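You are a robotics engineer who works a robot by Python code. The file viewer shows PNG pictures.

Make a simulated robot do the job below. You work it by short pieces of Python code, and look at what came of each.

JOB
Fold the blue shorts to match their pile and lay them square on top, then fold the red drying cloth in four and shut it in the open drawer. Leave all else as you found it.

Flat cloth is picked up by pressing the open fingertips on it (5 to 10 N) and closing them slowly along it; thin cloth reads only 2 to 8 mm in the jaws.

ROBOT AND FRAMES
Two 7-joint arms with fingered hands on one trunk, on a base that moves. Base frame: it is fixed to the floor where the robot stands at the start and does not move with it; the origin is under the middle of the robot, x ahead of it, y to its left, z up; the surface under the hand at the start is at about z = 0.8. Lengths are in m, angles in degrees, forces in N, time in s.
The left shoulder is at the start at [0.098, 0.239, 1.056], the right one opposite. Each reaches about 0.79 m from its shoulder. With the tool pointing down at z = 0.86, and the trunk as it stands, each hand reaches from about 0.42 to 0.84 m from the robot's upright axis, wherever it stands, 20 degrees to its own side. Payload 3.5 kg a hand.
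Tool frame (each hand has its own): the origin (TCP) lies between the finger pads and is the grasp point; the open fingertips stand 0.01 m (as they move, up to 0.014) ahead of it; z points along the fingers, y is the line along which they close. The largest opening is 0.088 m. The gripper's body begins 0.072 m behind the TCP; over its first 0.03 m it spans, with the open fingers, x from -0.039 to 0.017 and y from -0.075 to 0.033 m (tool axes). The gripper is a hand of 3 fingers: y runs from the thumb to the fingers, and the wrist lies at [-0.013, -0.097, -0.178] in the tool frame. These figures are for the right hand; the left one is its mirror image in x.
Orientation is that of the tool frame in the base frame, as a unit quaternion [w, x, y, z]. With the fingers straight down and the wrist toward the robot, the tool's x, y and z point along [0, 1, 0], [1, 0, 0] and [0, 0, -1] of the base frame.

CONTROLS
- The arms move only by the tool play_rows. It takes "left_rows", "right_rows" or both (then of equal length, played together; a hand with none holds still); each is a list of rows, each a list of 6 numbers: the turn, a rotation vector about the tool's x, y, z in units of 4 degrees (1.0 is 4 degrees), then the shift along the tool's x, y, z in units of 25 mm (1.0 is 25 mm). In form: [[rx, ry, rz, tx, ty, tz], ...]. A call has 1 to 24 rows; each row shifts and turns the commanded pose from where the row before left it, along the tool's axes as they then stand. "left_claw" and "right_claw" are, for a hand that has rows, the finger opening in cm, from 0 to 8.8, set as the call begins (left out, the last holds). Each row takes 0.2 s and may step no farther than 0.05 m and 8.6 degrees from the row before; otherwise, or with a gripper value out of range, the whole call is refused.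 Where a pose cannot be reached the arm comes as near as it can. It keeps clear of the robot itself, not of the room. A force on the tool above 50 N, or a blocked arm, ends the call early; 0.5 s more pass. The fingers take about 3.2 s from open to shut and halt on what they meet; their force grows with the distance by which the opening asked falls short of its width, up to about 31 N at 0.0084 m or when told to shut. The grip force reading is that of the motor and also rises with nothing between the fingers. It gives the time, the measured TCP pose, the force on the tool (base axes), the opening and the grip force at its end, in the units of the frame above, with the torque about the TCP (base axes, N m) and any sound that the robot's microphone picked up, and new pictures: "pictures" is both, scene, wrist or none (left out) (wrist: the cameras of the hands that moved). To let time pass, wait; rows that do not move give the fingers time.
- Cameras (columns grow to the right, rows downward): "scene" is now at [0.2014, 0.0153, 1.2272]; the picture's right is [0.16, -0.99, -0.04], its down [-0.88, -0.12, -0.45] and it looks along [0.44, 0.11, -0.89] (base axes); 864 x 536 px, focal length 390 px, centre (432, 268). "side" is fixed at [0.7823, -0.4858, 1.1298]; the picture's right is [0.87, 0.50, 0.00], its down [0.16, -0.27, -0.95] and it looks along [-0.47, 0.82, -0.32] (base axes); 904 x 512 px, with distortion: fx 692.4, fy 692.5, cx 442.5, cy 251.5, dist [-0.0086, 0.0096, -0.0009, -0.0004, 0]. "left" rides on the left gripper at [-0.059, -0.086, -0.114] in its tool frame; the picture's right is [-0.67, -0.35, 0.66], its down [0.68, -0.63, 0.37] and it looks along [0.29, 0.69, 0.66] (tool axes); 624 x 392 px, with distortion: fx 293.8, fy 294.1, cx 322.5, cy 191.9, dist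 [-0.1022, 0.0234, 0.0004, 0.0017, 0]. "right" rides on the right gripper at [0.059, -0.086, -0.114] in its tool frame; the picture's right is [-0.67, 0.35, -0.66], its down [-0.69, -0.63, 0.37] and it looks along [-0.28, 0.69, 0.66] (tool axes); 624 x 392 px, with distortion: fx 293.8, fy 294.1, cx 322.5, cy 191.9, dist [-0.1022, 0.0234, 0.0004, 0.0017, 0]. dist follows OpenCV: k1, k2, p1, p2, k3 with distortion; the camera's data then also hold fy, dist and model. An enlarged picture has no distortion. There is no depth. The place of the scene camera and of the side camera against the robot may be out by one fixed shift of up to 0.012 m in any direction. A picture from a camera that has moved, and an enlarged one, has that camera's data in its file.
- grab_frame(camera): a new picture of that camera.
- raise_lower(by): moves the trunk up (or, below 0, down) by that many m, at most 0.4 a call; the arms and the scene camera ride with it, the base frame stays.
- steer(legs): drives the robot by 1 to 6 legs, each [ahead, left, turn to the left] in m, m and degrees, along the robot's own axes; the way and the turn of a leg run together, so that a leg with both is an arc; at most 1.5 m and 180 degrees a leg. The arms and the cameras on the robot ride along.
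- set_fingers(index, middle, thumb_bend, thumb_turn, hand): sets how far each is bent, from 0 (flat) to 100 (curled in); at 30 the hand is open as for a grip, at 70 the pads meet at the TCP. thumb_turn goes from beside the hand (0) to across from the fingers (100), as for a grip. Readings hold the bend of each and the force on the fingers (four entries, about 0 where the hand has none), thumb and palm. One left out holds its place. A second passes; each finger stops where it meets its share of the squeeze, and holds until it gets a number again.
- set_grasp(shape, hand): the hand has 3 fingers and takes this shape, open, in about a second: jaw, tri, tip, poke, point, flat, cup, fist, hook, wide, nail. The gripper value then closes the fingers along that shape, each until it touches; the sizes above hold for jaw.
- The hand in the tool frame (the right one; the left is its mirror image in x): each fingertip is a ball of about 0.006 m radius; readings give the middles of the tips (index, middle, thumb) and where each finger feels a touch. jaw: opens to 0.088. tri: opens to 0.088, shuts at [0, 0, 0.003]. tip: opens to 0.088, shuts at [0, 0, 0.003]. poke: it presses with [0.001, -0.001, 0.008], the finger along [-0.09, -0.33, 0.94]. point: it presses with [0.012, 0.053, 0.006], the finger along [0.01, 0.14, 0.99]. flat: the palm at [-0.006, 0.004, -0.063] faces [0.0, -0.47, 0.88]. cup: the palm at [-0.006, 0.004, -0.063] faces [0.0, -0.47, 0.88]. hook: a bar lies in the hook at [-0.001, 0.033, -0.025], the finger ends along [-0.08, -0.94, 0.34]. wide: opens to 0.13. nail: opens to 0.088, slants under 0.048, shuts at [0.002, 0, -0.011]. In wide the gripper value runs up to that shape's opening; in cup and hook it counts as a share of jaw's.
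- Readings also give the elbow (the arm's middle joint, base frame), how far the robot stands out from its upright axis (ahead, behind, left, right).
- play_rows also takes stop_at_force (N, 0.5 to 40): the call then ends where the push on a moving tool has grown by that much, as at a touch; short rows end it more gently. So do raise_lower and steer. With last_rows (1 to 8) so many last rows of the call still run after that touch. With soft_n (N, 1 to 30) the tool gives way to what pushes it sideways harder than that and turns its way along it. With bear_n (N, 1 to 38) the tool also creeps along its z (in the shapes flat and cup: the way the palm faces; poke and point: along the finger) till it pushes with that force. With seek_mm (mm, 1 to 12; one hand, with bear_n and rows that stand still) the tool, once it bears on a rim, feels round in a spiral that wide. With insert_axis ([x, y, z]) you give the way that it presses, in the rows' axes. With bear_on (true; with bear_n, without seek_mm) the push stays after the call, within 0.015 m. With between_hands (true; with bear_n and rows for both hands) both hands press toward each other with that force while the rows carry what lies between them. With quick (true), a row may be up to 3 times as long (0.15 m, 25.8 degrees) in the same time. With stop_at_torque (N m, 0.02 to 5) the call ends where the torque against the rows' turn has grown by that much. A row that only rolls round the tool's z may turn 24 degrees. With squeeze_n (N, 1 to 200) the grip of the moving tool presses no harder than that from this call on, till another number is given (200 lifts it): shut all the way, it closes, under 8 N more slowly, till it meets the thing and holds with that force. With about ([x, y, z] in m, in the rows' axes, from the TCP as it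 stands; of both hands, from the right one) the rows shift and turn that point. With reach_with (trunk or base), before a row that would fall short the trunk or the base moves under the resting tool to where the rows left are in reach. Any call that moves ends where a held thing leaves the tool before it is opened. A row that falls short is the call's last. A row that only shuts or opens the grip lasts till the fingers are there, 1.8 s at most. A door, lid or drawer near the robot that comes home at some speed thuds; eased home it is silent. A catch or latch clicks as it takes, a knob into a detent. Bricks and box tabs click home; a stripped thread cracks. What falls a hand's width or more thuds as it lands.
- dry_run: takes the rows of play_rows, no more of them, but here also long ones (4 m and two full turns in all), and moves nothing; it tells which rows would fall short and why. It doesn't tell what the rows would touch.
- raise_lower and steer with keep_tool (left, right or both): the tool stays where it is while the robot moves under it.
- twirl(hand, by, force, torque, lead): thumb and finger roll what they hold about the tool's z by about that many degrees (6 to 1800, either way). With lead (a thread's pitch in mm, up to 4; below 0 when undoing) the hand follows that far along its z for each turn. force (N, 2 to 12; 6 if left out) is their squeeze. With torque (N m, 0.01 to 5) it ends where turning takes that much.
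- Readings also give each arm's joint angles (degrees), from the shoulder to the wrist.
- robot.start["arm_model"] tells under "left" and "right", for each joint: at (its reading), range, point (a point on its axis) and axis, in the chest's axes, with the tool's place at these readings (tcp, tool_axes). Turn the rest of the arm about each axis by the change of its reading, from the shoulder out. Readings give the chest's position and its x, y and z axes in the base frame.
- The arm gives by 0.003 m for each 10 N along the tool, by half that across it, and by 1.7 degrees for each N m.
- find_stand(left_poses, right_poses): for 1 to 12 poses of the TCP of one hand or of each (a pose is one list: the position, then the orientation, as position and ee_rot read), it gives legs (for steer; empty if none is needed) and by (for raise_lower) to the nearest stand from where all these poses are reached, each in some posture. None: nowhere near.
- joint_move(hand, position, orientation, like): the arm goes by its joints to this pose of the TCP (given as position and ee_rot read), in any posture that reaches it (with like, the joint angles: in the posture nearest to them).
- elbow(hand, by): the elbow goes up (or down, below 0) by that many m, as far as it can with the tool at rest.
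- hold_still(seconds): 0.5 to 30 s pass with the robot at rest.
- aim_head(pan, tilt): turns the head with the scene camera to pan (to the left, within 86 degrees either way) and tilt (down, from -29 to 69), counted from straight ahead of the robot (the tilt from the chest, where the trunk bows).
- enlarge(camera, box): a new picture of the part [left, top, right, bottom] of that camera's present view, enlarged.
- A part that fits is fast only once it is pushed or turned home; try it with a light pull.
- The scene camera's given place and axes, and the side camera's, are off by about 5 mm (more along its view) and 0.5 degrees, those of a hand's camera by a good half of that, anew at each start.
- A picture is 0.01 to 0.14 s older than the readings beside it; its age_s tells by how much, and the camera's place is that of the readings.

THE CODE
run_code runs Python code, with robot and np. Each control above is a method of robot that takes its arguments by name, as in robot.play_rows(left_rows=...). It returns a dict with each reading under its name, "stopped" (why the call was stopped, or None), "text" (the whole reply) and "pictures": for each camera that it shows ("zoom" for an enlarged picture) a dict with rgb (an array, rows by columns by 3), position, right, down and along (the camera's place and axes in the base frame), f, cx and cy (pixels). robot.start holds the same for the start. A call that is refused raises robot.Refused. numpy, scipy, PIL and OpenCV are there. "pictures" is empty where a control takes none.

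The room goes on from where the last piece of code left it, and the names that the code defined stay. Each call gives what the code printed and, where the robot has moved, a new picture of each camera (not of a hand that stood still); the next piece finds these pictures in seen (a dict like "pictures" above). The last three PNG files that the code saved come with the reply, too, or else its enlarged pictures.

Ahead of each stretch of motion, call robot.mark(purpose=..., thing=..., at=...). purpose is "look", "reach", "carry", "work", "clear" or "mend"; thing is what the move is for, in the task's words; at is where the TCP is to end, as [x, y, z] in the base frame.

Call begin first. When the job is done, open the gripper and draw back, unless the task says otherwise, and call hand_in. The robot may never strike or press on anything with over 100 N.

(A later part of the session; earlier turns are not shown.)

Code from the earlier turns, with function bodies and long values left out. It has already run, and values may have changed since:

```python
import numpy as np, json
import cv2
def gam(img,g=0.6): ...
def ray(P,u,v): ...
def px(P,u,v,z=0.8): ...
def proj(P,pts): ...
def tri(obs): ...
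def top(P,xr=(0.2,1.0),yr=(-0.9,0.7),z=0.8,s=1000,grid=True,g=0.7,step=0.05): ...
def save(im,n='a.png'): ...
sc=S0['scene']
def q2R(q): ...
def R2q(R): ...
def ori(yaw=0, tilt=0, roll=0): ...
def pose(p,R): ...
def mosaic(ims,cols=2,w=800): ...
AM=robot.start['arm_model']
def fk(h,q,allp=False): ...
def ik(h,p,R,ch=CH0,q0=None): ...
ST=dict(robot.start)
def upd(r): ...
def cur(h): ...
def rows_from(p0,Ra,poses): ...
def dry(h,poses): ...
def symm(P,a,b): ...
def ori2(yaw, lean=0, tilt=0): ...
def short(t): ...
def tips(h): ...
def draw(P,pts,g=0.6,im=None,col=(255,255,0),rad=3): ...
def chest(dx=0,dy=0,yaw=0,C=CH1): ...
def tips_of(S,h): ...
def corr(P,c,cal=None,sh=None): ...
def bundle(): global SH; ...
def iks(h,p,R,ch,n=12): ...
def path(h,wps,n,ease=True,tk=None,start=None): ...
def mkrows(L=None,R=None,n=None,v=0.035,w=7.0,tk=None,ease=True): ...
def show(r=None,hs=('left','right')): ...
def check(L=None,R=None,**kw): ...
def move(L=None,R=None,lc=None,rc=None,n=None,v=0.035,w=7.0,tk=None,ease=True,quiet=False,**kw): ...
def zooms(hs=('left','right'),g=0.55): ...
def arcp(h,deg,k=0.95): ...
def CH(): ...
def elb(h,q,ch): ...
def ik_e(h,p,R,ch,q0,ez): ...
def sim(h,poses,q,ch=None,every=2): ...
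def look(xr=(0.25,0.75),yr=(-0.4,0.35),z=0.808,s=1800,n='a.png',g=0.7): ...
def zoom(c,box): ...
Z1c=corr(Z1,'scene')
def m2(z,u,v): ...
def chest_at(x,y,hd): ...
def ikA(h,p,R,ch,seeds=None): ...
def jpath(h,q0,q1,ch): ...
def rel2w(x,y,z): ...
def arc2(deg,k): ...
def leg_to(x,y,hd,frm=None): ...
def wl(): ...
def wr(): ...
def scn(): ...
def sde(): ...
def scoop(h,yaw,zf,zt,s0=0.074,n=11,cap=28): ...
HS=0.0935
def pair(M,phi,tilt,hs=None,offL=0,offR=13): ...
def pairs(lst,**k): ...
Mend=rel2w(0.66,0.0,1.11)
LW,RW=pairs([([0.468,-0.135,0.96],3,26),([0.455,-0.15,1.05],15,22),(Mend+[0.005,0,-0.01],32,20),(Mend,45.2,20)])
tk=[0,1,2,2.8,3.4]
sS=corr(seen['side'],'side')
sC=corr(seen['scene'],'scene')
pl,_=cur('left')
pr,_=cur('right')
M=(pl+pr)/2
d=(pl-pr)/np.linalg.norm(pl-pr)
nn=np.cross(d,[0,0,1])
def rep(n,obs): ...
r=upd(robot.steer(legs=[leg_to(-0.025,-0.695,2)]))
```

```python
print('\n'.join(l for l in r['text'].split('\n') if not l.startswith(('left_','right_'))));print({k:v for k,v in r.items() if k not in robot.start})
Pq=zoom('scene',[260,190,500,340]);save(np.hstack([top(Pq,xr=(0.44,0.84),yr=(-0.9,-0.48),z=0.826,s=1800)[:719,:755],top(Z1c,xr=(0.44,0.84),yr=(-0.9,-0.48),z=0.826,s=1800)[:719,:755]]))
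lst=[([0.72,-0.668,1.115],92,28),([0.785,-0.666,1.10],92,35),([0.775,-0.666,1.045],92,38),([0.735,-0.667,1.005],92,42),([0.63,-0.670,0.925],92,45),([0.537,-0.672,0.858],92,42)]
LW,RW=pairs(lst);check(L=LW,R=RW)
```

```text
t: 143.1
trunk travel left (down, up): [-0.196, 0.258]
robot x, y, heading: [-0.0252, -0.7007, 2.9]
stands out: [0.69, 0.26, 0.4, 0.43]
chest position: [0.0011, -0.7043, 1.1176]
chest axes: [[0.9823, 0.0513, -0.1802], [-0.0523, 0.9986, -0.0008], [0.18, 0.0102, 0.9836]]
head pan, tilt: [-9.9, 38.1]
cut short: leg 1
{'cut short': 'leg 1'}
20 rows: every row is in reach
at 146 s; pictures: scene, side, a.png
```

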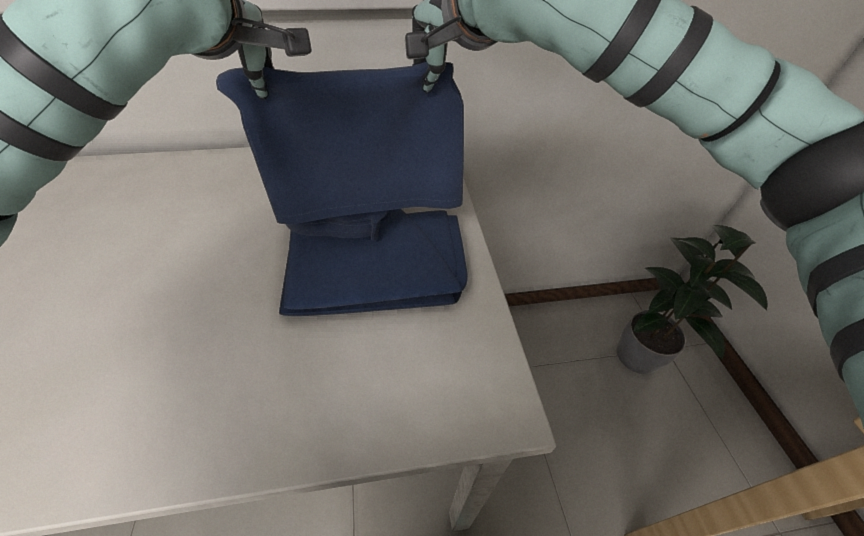

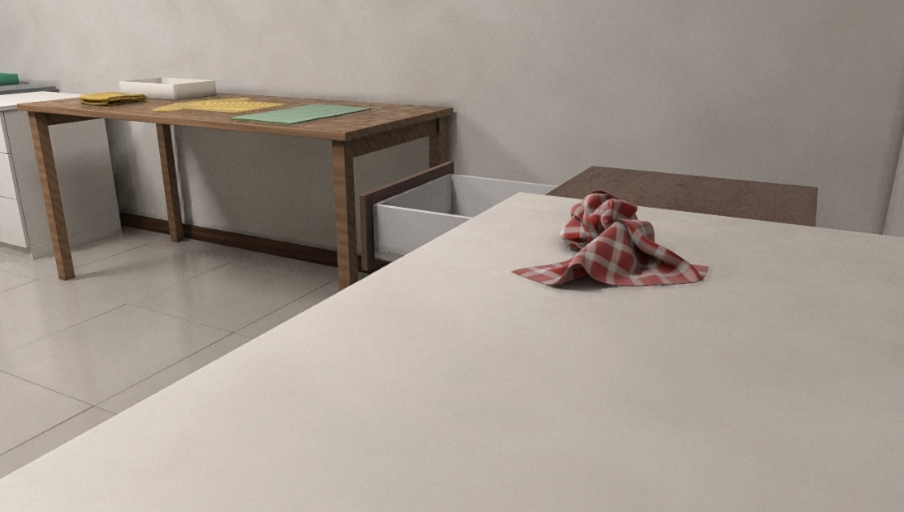

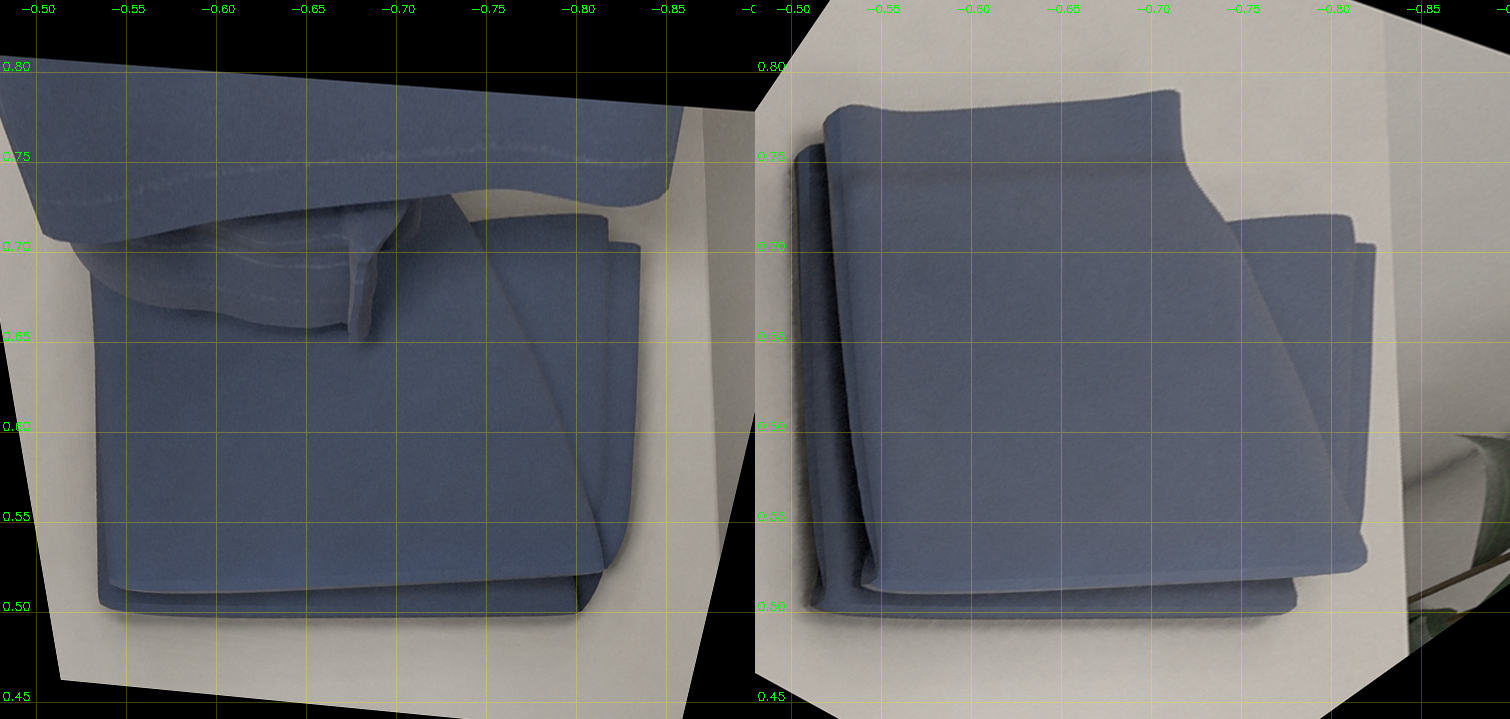

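```python
lst=[([0.72,-0.667,1.118],92,28),([0.80,-0.664,1.10],92,36),([0.795,-0.664,1.05],92,38),([0.76,-0.665,1.008],92,42),([0.69,-0.668,0.96],92,45)]
LW,RW=pairs(lst)
if check(L=LW,R=RW,v=0.022):
    robot.mark(purpose="carry", thing="blue shorts", at=[float(a) for a in RW[-1][0]])
    r=move(L=LW,R=RW,v=0.022)
    save(gam(zoom('scene',[220,130,520,330])['rgb'],0.5))
```

```text
25 rows: every row is in reach
t 153.2 stopped None base [-0.0253, -0.7007, 2.9]
  left [0.6875, -0.5752, 0.9596] F [-0.2, -1.9, 1.2] w 0.0 g 31.1 ff [0.0, 0.0, 0.0, 0.1, 0.0, 0.0] q [63.8, 32.3, -46.4, 86.1, 5.0, -66.0, 89.7]
  right [0.6928, -0.7629, 0.9594] F [2.0, 1.1, 0.0] w 0.0 g 31.2 ff [0.1, 0.0, 0.1, 0.0, 0.0, 0.0] q [60.6, 35.7, -42.6, 88.0, 7.9, -50.4, 76.6]
  * left joints allow a turn about the tool's z of: [160.0, -110.0]
  * right joints allow a turn about the tool's z of: [120.0, -320.0]
at 153 s; pictures: scene, right, left, side, a.png
```

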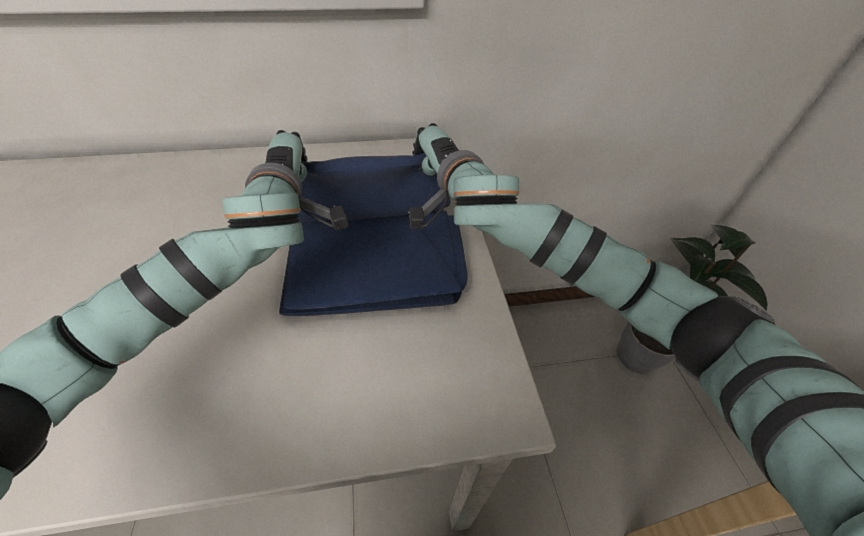

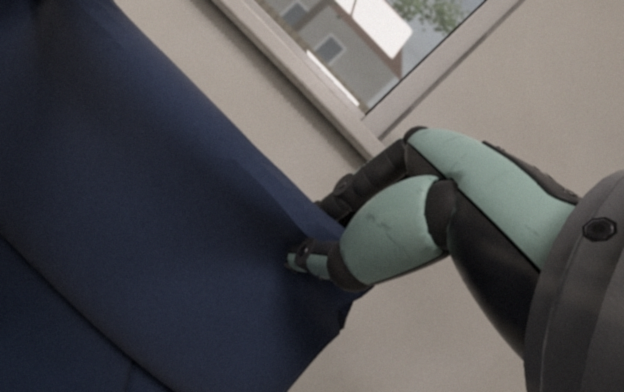

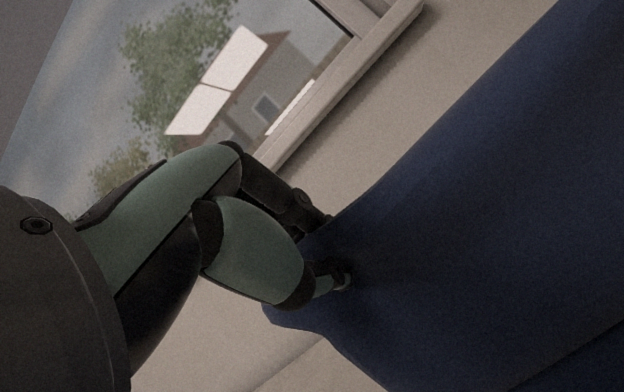

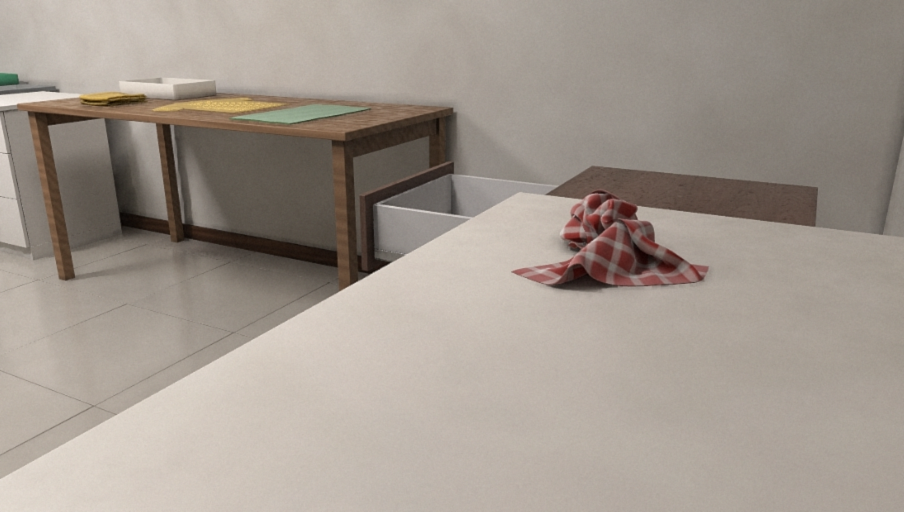

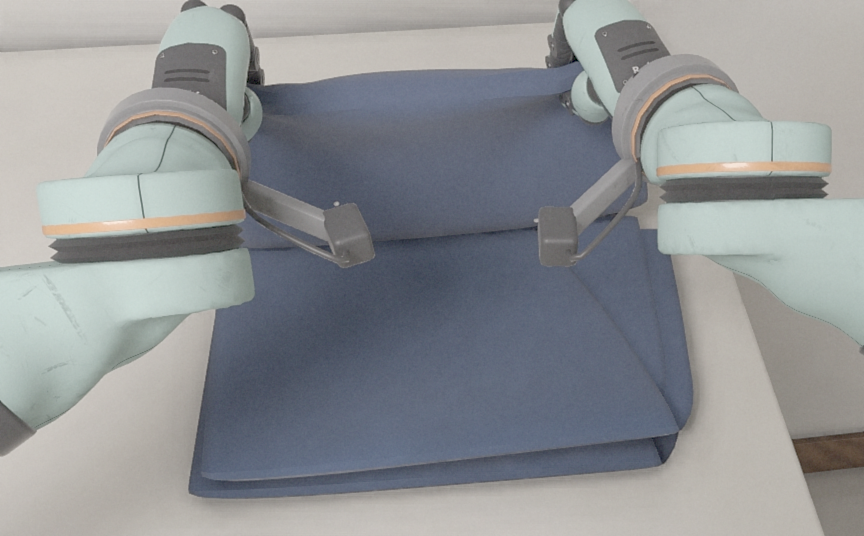

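```python
lst=[([0.61,-0.671,0.905],92,44),([0.541,-0.674,0.856],92,38)]
LW,RW=pairs(lst)
if check(L=LW,R=RW,v=0.02):
    robot.mark(purpose="carry", thing="blue shorts", at=[float(a) for a in RW[-1][0]])
    r=move(L=LW,R=RW,v=0.02)
    look(xr=(0.44,0.86),yr=(-0.9,-0.46),z=0.845,s=1800)
```

```text
12 rows: every row is in reach
t 156.8 stopped None base [-0.0253, -0.7007, 2.9]
  left [0.5383, -0.5803, 0.8566] F [3.4, -0.1, 3.5] w 0.0 g 31.5 ff [0.0, 0.1, 0.0, 0.0, 0.0, 0.1] q [40.9, 33.6, -48.6, 112.3, 0.3, -83.2, 94.8]
  right [0.5461, -0.7671, 0.8561] F [1.4, -0.1, 1.6] w 0.0 g 30.8 ff [0.0, 0.1, 0.1, 0.1, 0.0, 0.0] q [37.7, 36.9, -44.5, 113.4, 0.6, -65.2, 82.2]
  * left joints allow a turn about the tool's z of: [230.0, -70.0]
  * right joints allow a turn about the tool's z of: [70.0, -230.0]
at 157 s; pictures: scene, right, left, side, a.png
```

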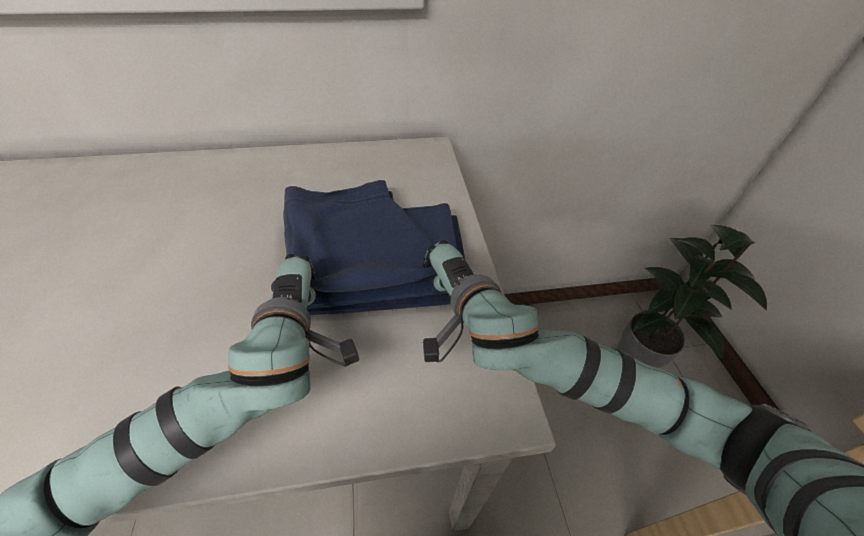

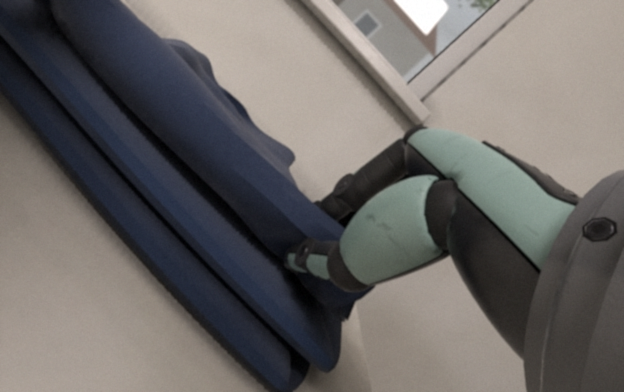

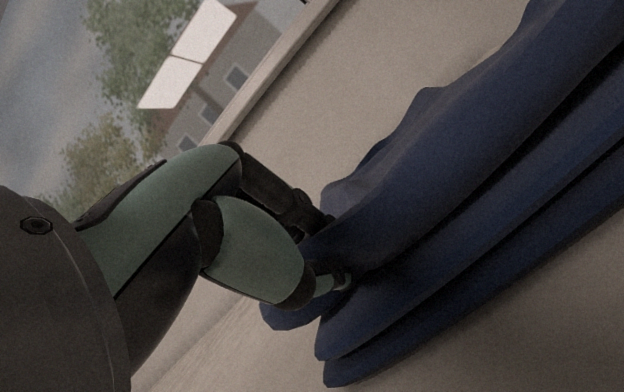

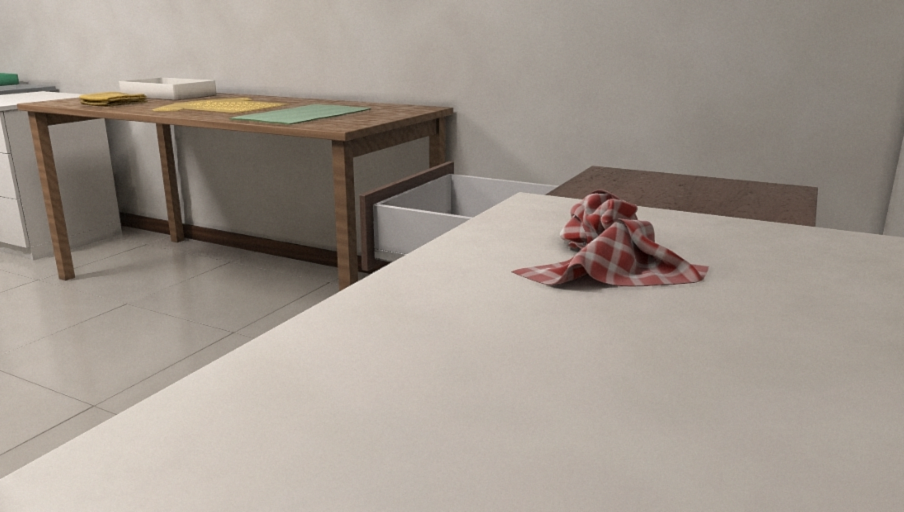

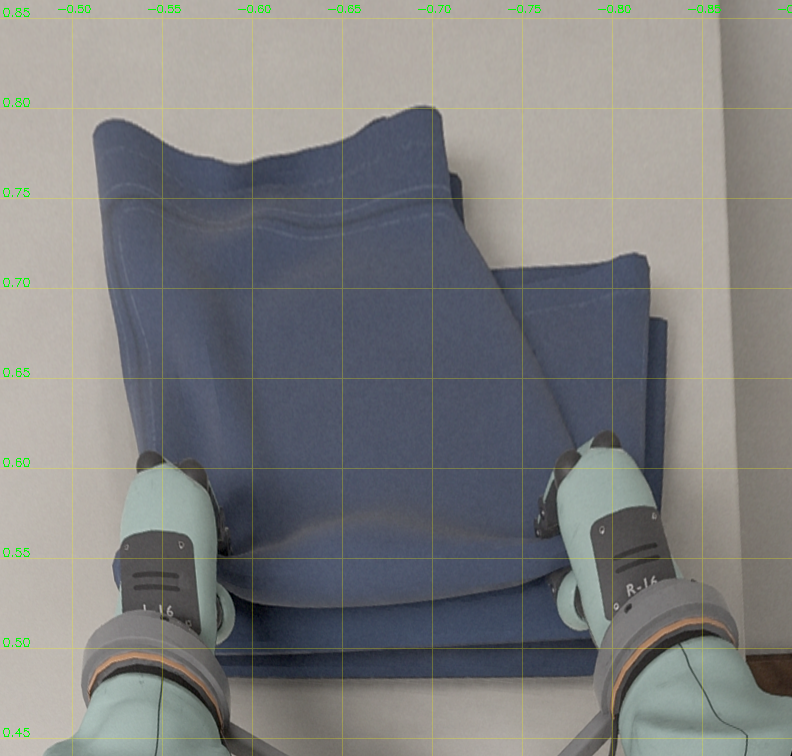

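```python
pl,Rl=cur('left');pr,Rr=cur('right')
def rel_path(p,R):
    y=R.apply([0,1,0]);a=p+y*0.028
    return [(a,R),(a+[-0.04,0,0.002],R),(a+[-0.085,0,0.02],R),(a+[-0.11,0,0.08],R)]
LW=rel_path(pl,Rl);RW=rel_path(pr,Rr);tk=[0,10,14,18,22]
if check(L=LW,R=RW,tk=tk,n=22):
    robot.mark(purpose="clear", thing="blue shorts", at=[float(a) for a in RW[-1][0]])
    r=move(L=LW,R=RW,tk=tk,n=22,ease=False,lc=6.0,rc=6.0)
    look(xr=(0.44,0.86),yr=(-0.9,-0.46),z=0.845,s=1800)
```

```text
22 rows: every row is in reach
t 161.9 stopped None base [-0.0253, -0.7007, 2.9]
  left [0.45, -0.5794, 0.9539] F [0.9, -0.1, -0.4] w 0.06 g 0.2 ff [0.0, 0.0, 0.1, 0.0, 0.1, 0.0] q [36.3, 29.0, -39.4, 138.5, 15.0, -110.3, 86.9]
  right [0.4579, -0.7619, 0.9536] F [1.1, 0.1, 1.0] w 0.0587 g 0.2 ff [0.0, 0.0, 0.0, 0.0, 0.0, 0.0] q [35.7, 32.7, -38.0, 138.9, 17.7, -95.8, 78.6]
  * left joints allow a turn about the tool's z of: [360.0, -60.0]
  * right joints allow a turn about the tool's z of: [60.0, -360.0]
at 162 s; pictures: scene, right, left, side, a.png
```

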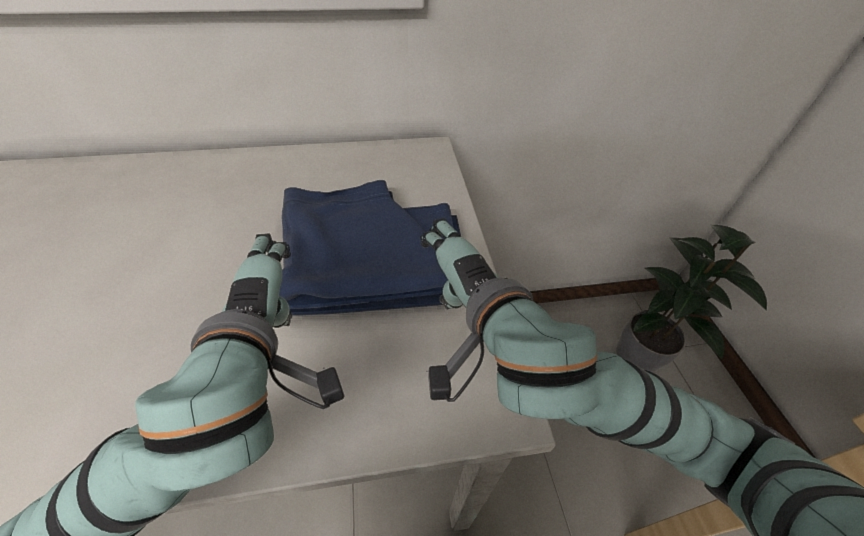

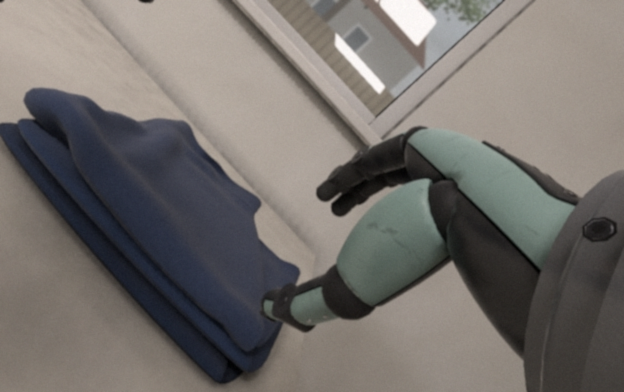

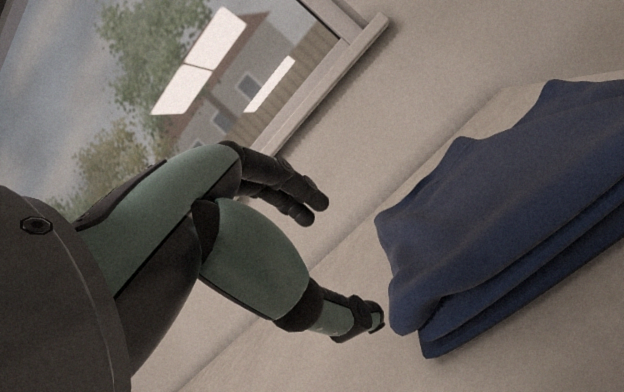

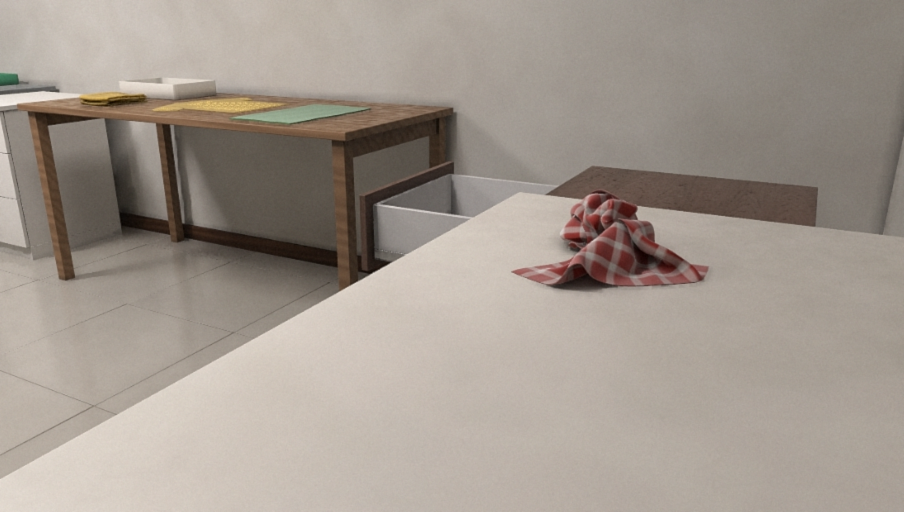

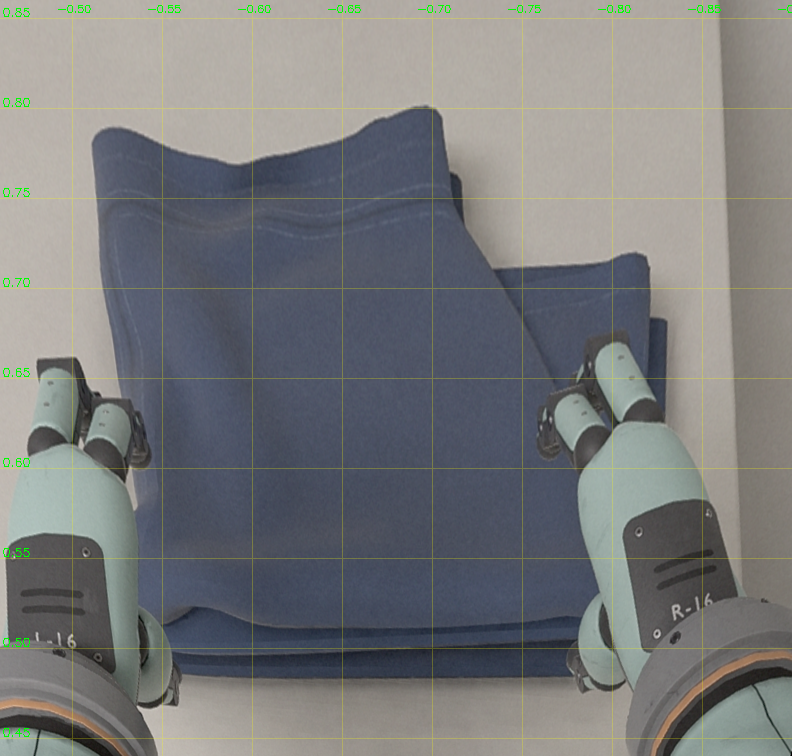

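```python
a=zoom('right',[0,60,320,392]);b=zoom('left',[330,50,624,380])
save(gam(a['rgb'],0.5),'a.png');save(gam(b['rgb'],0.5),'b.png')
L_=wl();R_=wr();C_=scn()
for n,o in (('near-left',[(R_,27,98),(L_,400,335)]),('waist left',[(R_,186,122),(L_,376,218),(C_,287,188)]),('waist right',[(R_,259,199),(L_,462,138),(C_,383,181)]),('hem outer',[(R_,298,268),(L_,551,81),(C_,447,204)]),('pile top near-left',[(R_,20,125),(L_,420,332)])):
    p,e=tri(o);print(n,p.round(3),np.round(e,3))
```

```text
near-left [ 0.516 -0.53   0.845] [0.002 0.002]
waist left [ 0.766 -0.522  0.861] [0.002 0.002 0.   ]
waist right [ 0.769 -0.698  0.863] [0.004 0.004 0.003]
hem outer [ 0.705 -0.811  0.855] [0.003 0.001 0.004]
pile top near-left [ 0.517 -0.542  0.83 ] [0.003 0.003]
at 162 s; pictures: a.png, b.png
```

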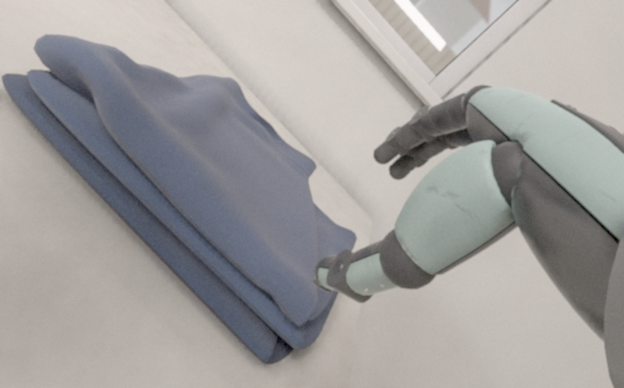

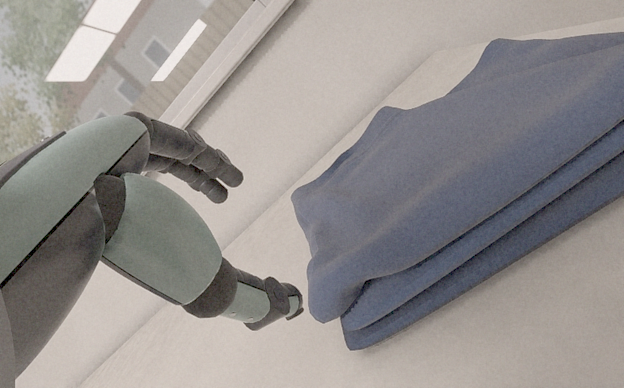

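```python
ZS=zoom('side',[500,175,720,300]);save(gam(ZS['rgb'],0.7),'a.png')
def crop(P,box,k=5,g=0.7):
    l,t,r_,b=box;return cv2.resize(gam(P['rgb'][t:b,l:r_],g),None,fx=k,fy=k,interpolation=cv2.INTER_CUBIC)
save(crop(sc,[20,90,280,250],5),'b.png')
save(top(corr(sc,'scene'),xr=(0.38,0.68),yr=(0.28,0.72),z=0.81,s=2500,step=0.05),'c.png')
```

```text
at 162 s; pictures: a.png, b.png, c.png
```

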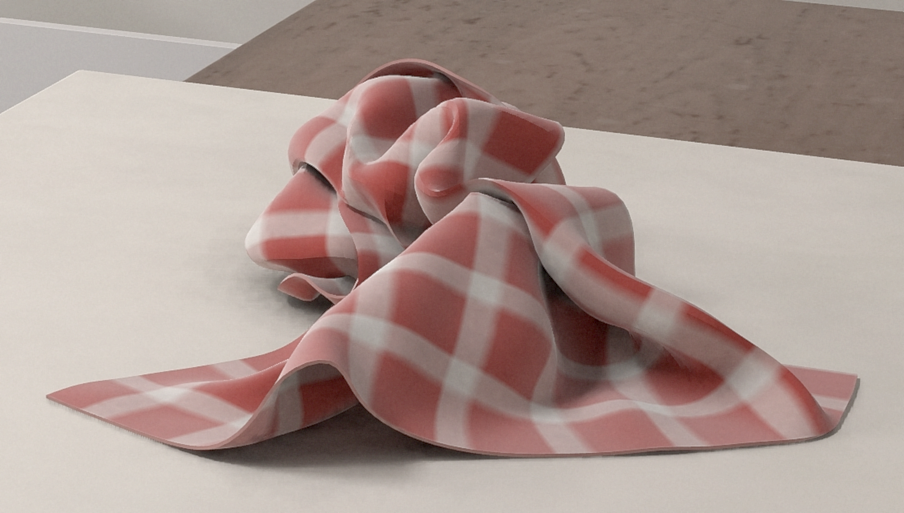

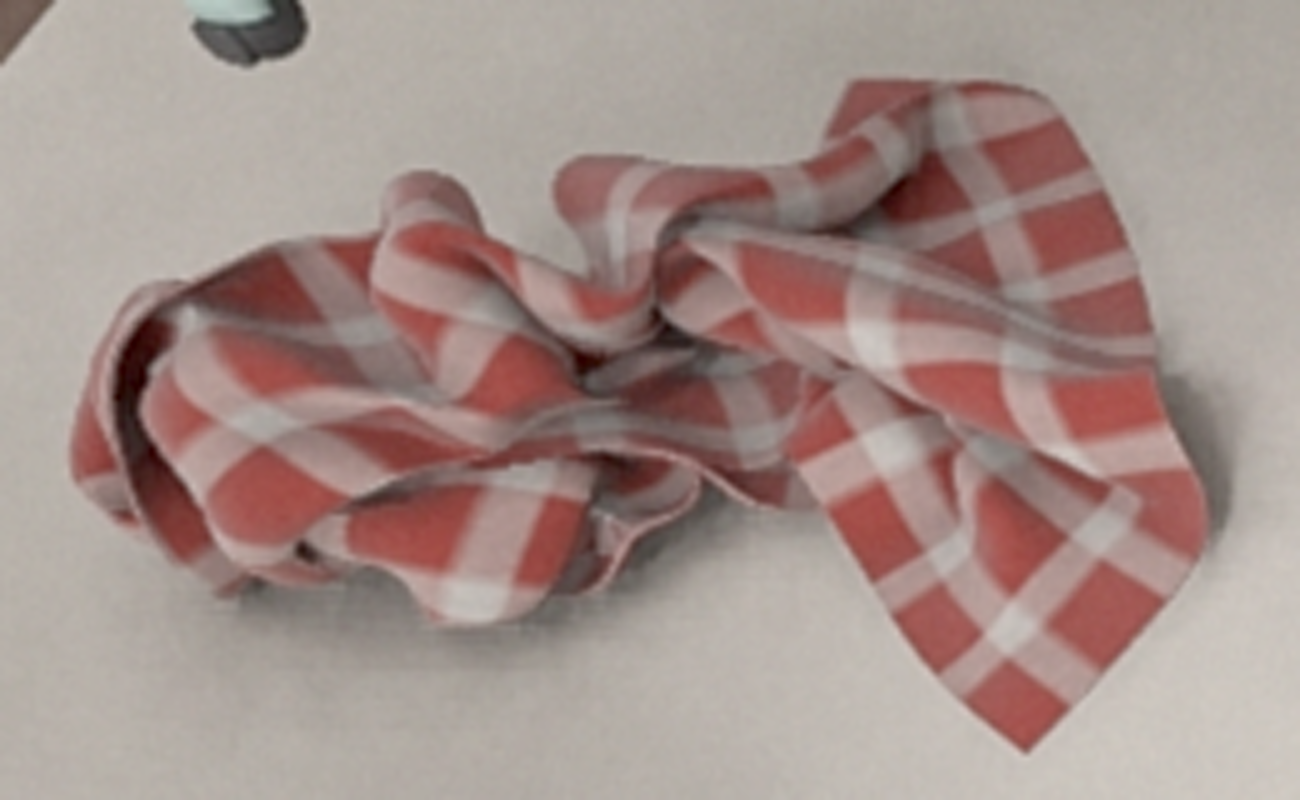

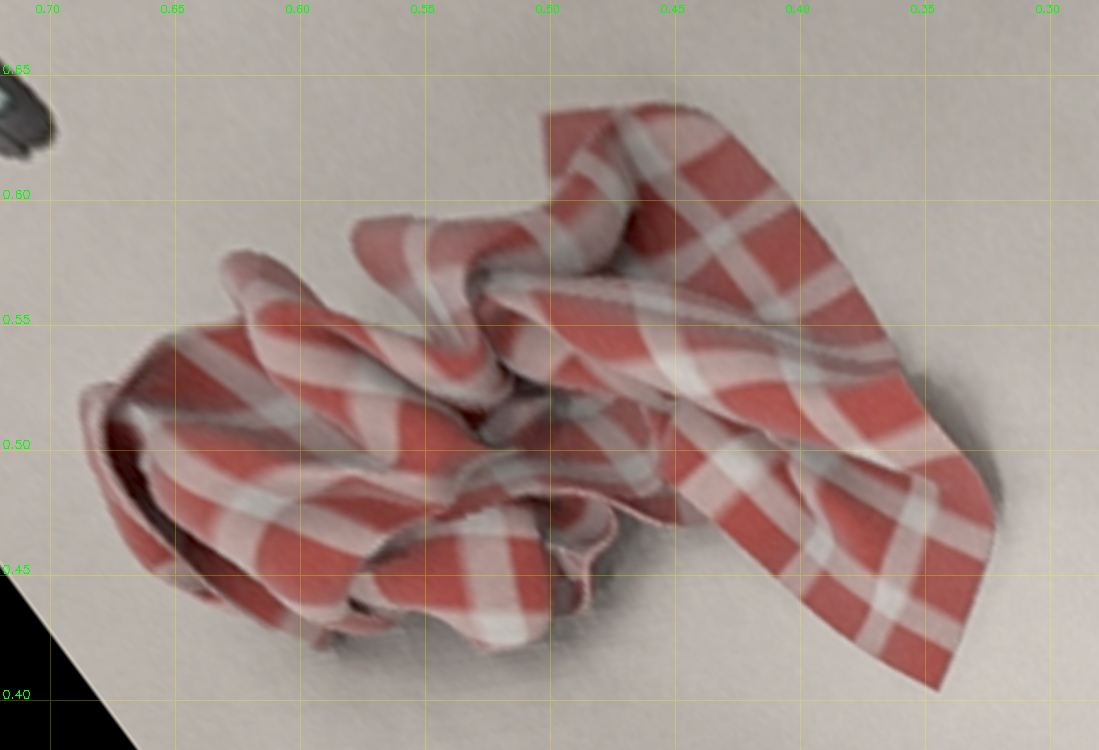

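```python
robot.mark(purpose="look", thing="open drawer", at=ST['left_position'])
r=upd(robot.aim_head(pan=68,tilt=14))
PD=corr(r['pictures']['scene'],'scene')
save(gam(PD['rgb'],0.7),'a.png')
ZD=zoom('side',[340,145,600,292]);save(gam(ZD['rgb'],0.7),'b.png')
```

```text
at 164 s; pictures: scene, side, a.png, b.png
```

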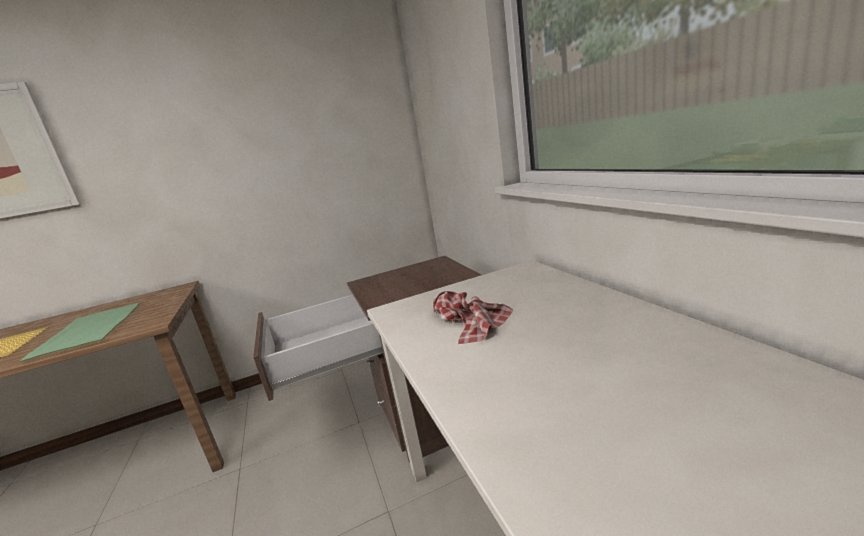

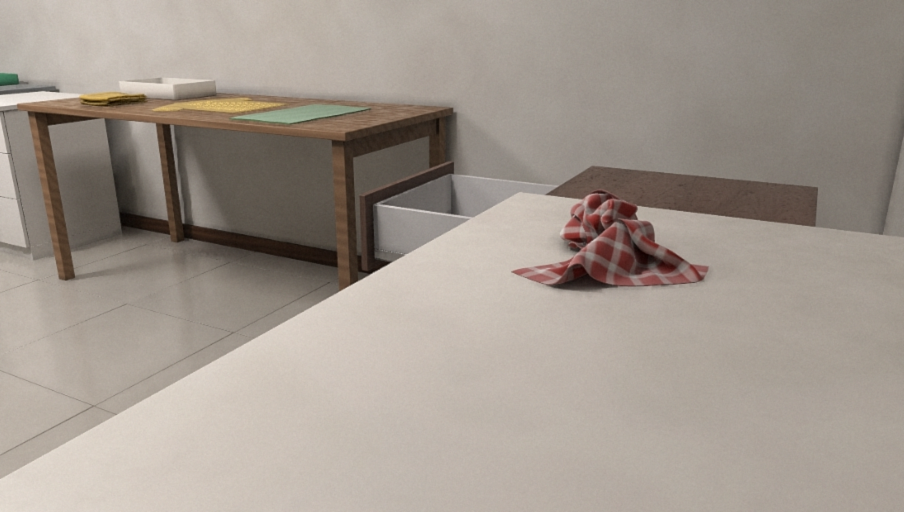

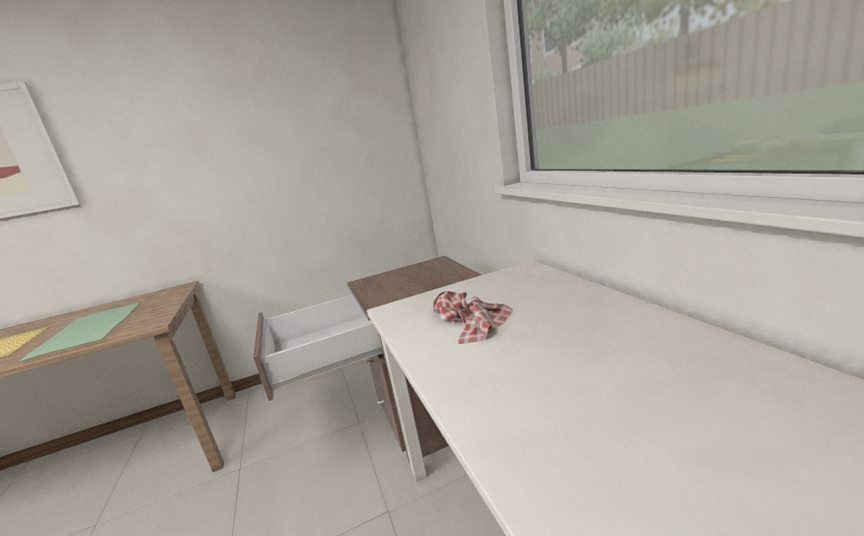

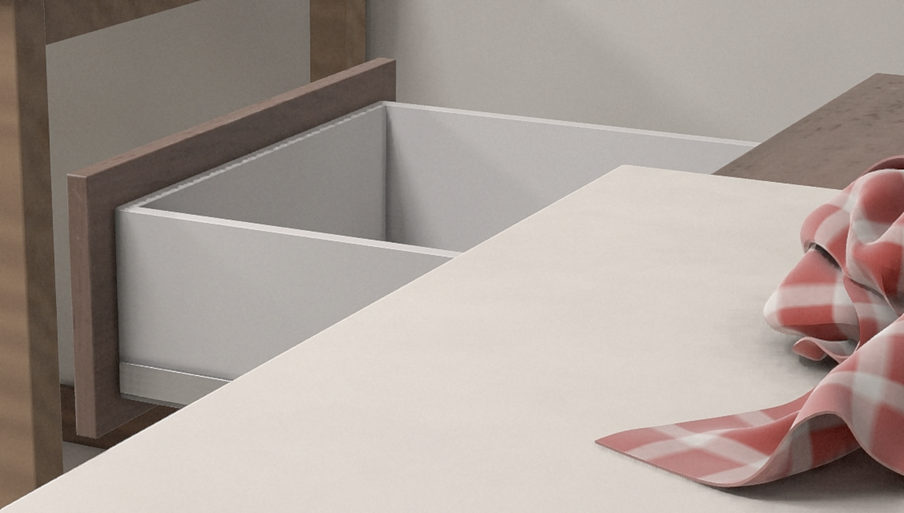

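```python
ZD2=zoom('scene',[230,250,490,411]);save(gam(ZD2['rgb'],0.7),'a.png')
sS=sde()
for n,o in (('front top near',[(ZD,85,178),(PD,259,358)]),('front top far',[(ZD,396,60),(PD,263,313)]),('front bottom near',[(ZD,95,438),(PD,272,399)]),('box near',[(ZD,130,209),(PD,266,356)]),('box far',[(ZD,385,102),(PD,269,319)]),('cab top far front',[(ZD,877,74),(PD,347,283)]),('cab top far back',[(sS,817,187),(PD,445,256)]),('table corner',[(ZD,623,166),(PD,368,310)])):
    p,e=tri(o);print(n,p.round(3),np.round(e,3))
print('brown table leg',px(PD,217,470,0),'white leg',px(PD,419,480,0))
print('B',tri([(ZS,858,376),(corr(sc,'scene'),190.5,106)]))
for st in ((-0.03,0.62,-25),(-0.03,0.55,-15),(-0.03,0.6,-10),(-0.03,0.55,-25)):
    ch=chest_at(*st);print(st)
    for h,p,yw in (('right',[0.45,0.34,0.812],-80),('right',[0.47,0.28,0.88],-20),('left',[0.635,0.485,0.812],-5)):
        q,e,a=ik(h,p,ori2(yw),ch,[60,40,-40,85,60,-75,70]);print('  ',h,q.round(0),round(e,1),round(a,1),elb(h,q,ch).round(2))
```

```text
front top near [-0.197  0.821  0.73 ] [0.003 0.003]
front top far [-0.214  1.294  0.731] [0.001 0.001]
front bottom near [-0.206  0.838  0.537] [0.003 0.003]
box near [-0.181  0.855  0.708] [0.003 0.003]
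box far [-0.189  1.233  0.712] [0.003 0.003]
cab top far front [0.197 1.33  0.755] [0.001 0.001]
cab top far back [0.743 1.345 0.758] [0. 0.]
table corner [0.22  0.795 0.799] [0.001 0.001]
brown table leg [-0.6406074  1.28091    0.       ] white leg [0.25843602 0.73413241 0.        ]
B (array([0.64197429, 0.51122486, 0.80117258]), [np.float64(0.00042897335358667456), np.float64(0.0004289733535867226)])
(-0.03, 0.62, -25)
   right [  53.  -11.  -17.   74.   23. -142.  133.] 0.0 0.0 [0.15 0.38 0.9 ]
   right [ 66.  36. -46.  94.  66. -98.  83.] 0.0 0.0 [0.13 0.16 1.  ]
   left [ 64.  30. -44.  71.  52. -93.  92.] 0.0 0.0 [0.4  0.76 0.98]
(-0.03, 0.55, -15)
   right [  44.  -19.   -8.   83.    7. -145.  131.] 0.0 0.0 [0.16 0.38 0.89]
   right [  62.   42.  -47.  107.   69. -111.  103.] 0.0 0.0 [0.18 0.1  1.  ]
   left [ 66.  27. -46.  70.  52. -88.  84.] 0.0 0.0 [0.38 0.74 0.98]
(-0.03, 0.6, -10)
   right [  40.  -13.   -2.   93.    7. -144.  123.] 0.0 0.0 [0.16 0.41 0.87]
   right [  55.   57.  -42.  112.   71. -103.   98.] 0.0 0.0 [0.16 0.11 1.01]
   left [ 79.  13. -57.  48.  54. -77.  81.] 0.0 0.0 [0.36 0.73 1.02]
(-0.03, 0.55, -25)
   right [  53.  -20.  -17.   68.   16. -143.  137.] 0.0 0.0 [0.15 0.36 0.91]
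   right [  70.   30.  -52.   95.   66. -105.   95.] 0.0 0.0 [0.16 0.12 1.  ]
   left [ 56.  41. -41.  84.  55. -94.  91.] 0.0 0.0 [0.4  0.76 0.97]
at 164 s; pictures: a.png
```

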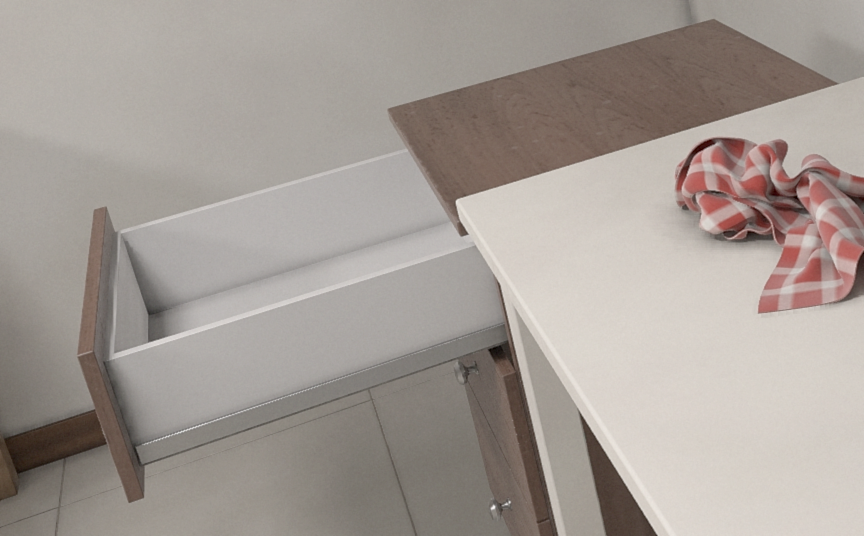

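```python
def margin(h,q):
    lo,hi=np.array(AM[h]['range']).T;return np.min(np.minimum(q-lo,hi-q))
def best(h,p,R,ch,seed,ezs=(0.92,0.98,1.04,1.1)):
    out=[]
    for ez in ezs:
        q=ik_e(h,p,R,ch,seed,ez);q,e,a=ik(h,p,R,ch,q)
        if e<2 and a<1: out.append((margin(h,q),q))
    return max(out,key=lambda t:t[0]) if out else (-1,np.zeros(7))
for st in ((-0.04,0.51,-25),(-0.04,0.51,-10),(-0.1,0.51,-20),(-0.04,0.51,-35)):
    ch=chest_at(*st);print(st)
    for yw in (-55,-70,-85):
        m,q=best('right',[0.445,0.335,0.812],ori2(yw),ch,[70,10,-50,80,60,-130,140]);print('   R',yw,round(m),q.round(0))
    m,q=best('left',[0.635,0.485,0.812],ori2(-10),ch,[60,40,-40,85,60,-75,70],(0.98,));print('   L',round(m),q.round(0))
```

```text
(-0.04, 0.51, -25)
   R -55 20 [  73.    8.  -64.   79.   72. -133.  152.]
   R -70 10 [  57.  -13.  -33.   69.   38. -146.  145.]
   R -85 2 [  60.  -21.  -22.   58.   31. -151.  157.]
   L 57 [ 53.  48. -40.  87.  57. -86.  81.]
(-0.04, 0.51, -10)
   R -55 2 [  55.   19.  -48.   97.   82. -162.  170.]
   R -70 2 [  43.   -8.  -20.   89.   36. -162.  148.]
   R -85 2 [  45.  -21.   -5.   81.   11. -154.  145.]
   L 48 [ 66.  25. -44.  66.  51. -81.  69.]
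(-0.1, 0.51, -20)
   R -55 28 [  73.    5.  -55.   65.   60. -125.  138.]
   R -70 20 [  73.   -3.  -46.   54.   57. -134.  150.]
   R -85 10 [ 104.   -3. -113.   39.  123. -104.  162.]
   L 54 [ 63.  31. -32.  59.  50. -77.  60.]
(-0.04, 0.51, -35)
   R -55 22 [103.  -1. -98.  65.  91. -96. 145.]
   R -70 15 [ 105.   -8. -101.   53.  103. -102.  155.]
   R -85 6 [  90.  -17.  -71.   37.   84. -126.  164.]
   L 47 [ 38.  58. -28.  97.  58. -88.  85.]
at 164 s; pictures: none, as the robot has not moved
```

```python
hd=ST['robot x, y, heading'][2]
LW=[(rel2w(0.55,0.36,0.99),ori2(hd+10))];RW=[(rel2w(0.55,-0.17,0.97),ori2(hd-20))]
robot.mark(purpose="reach", thing="red drying cloth", at=[0.36,0.15,0.97])
if check(L=LW,R=RW): move(L=LW,R=RW,lc=5.0,rc=5.0,quiet=True)
r=upd(robot.aim_head(pan=12,tilt=38))
r=upd(robot.steer(legs=[leg_to(-0.10,0.495,-20)]));show(r)
ZC=zoom('scene',[200,170,560,393]);save(gam(ZC['rgb'],0.7),'a.png')
```

```text
10 rows: every row is in reach
t 174.9 stopped None base [-0.1126, 0.5044, -19.3]
  left [0.5279, 0.6651, 0.9901] F [0.3, 0.9, 0.1] w 0.0493 g 0.0 ff [0.0, 0.1, 0.0, 0.1, 0.1, 0.0] q [44.9, 50.7, 3.1, 106.7, 86.8, -128.7, 74.7]
  right [0.3516, 0.1663, 0.9683] F [0.0, -0.2, 1.2] w 0.0487 g 0.1 ff [0.0, 0.0, 0.0, 0.0, 0.1, 0.1] q [54.5, -1.6, 2.7, 109.8, 52.3, -163.4, 92.4]
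at 175 s; pictures: scene, right, left, side, a.png
```

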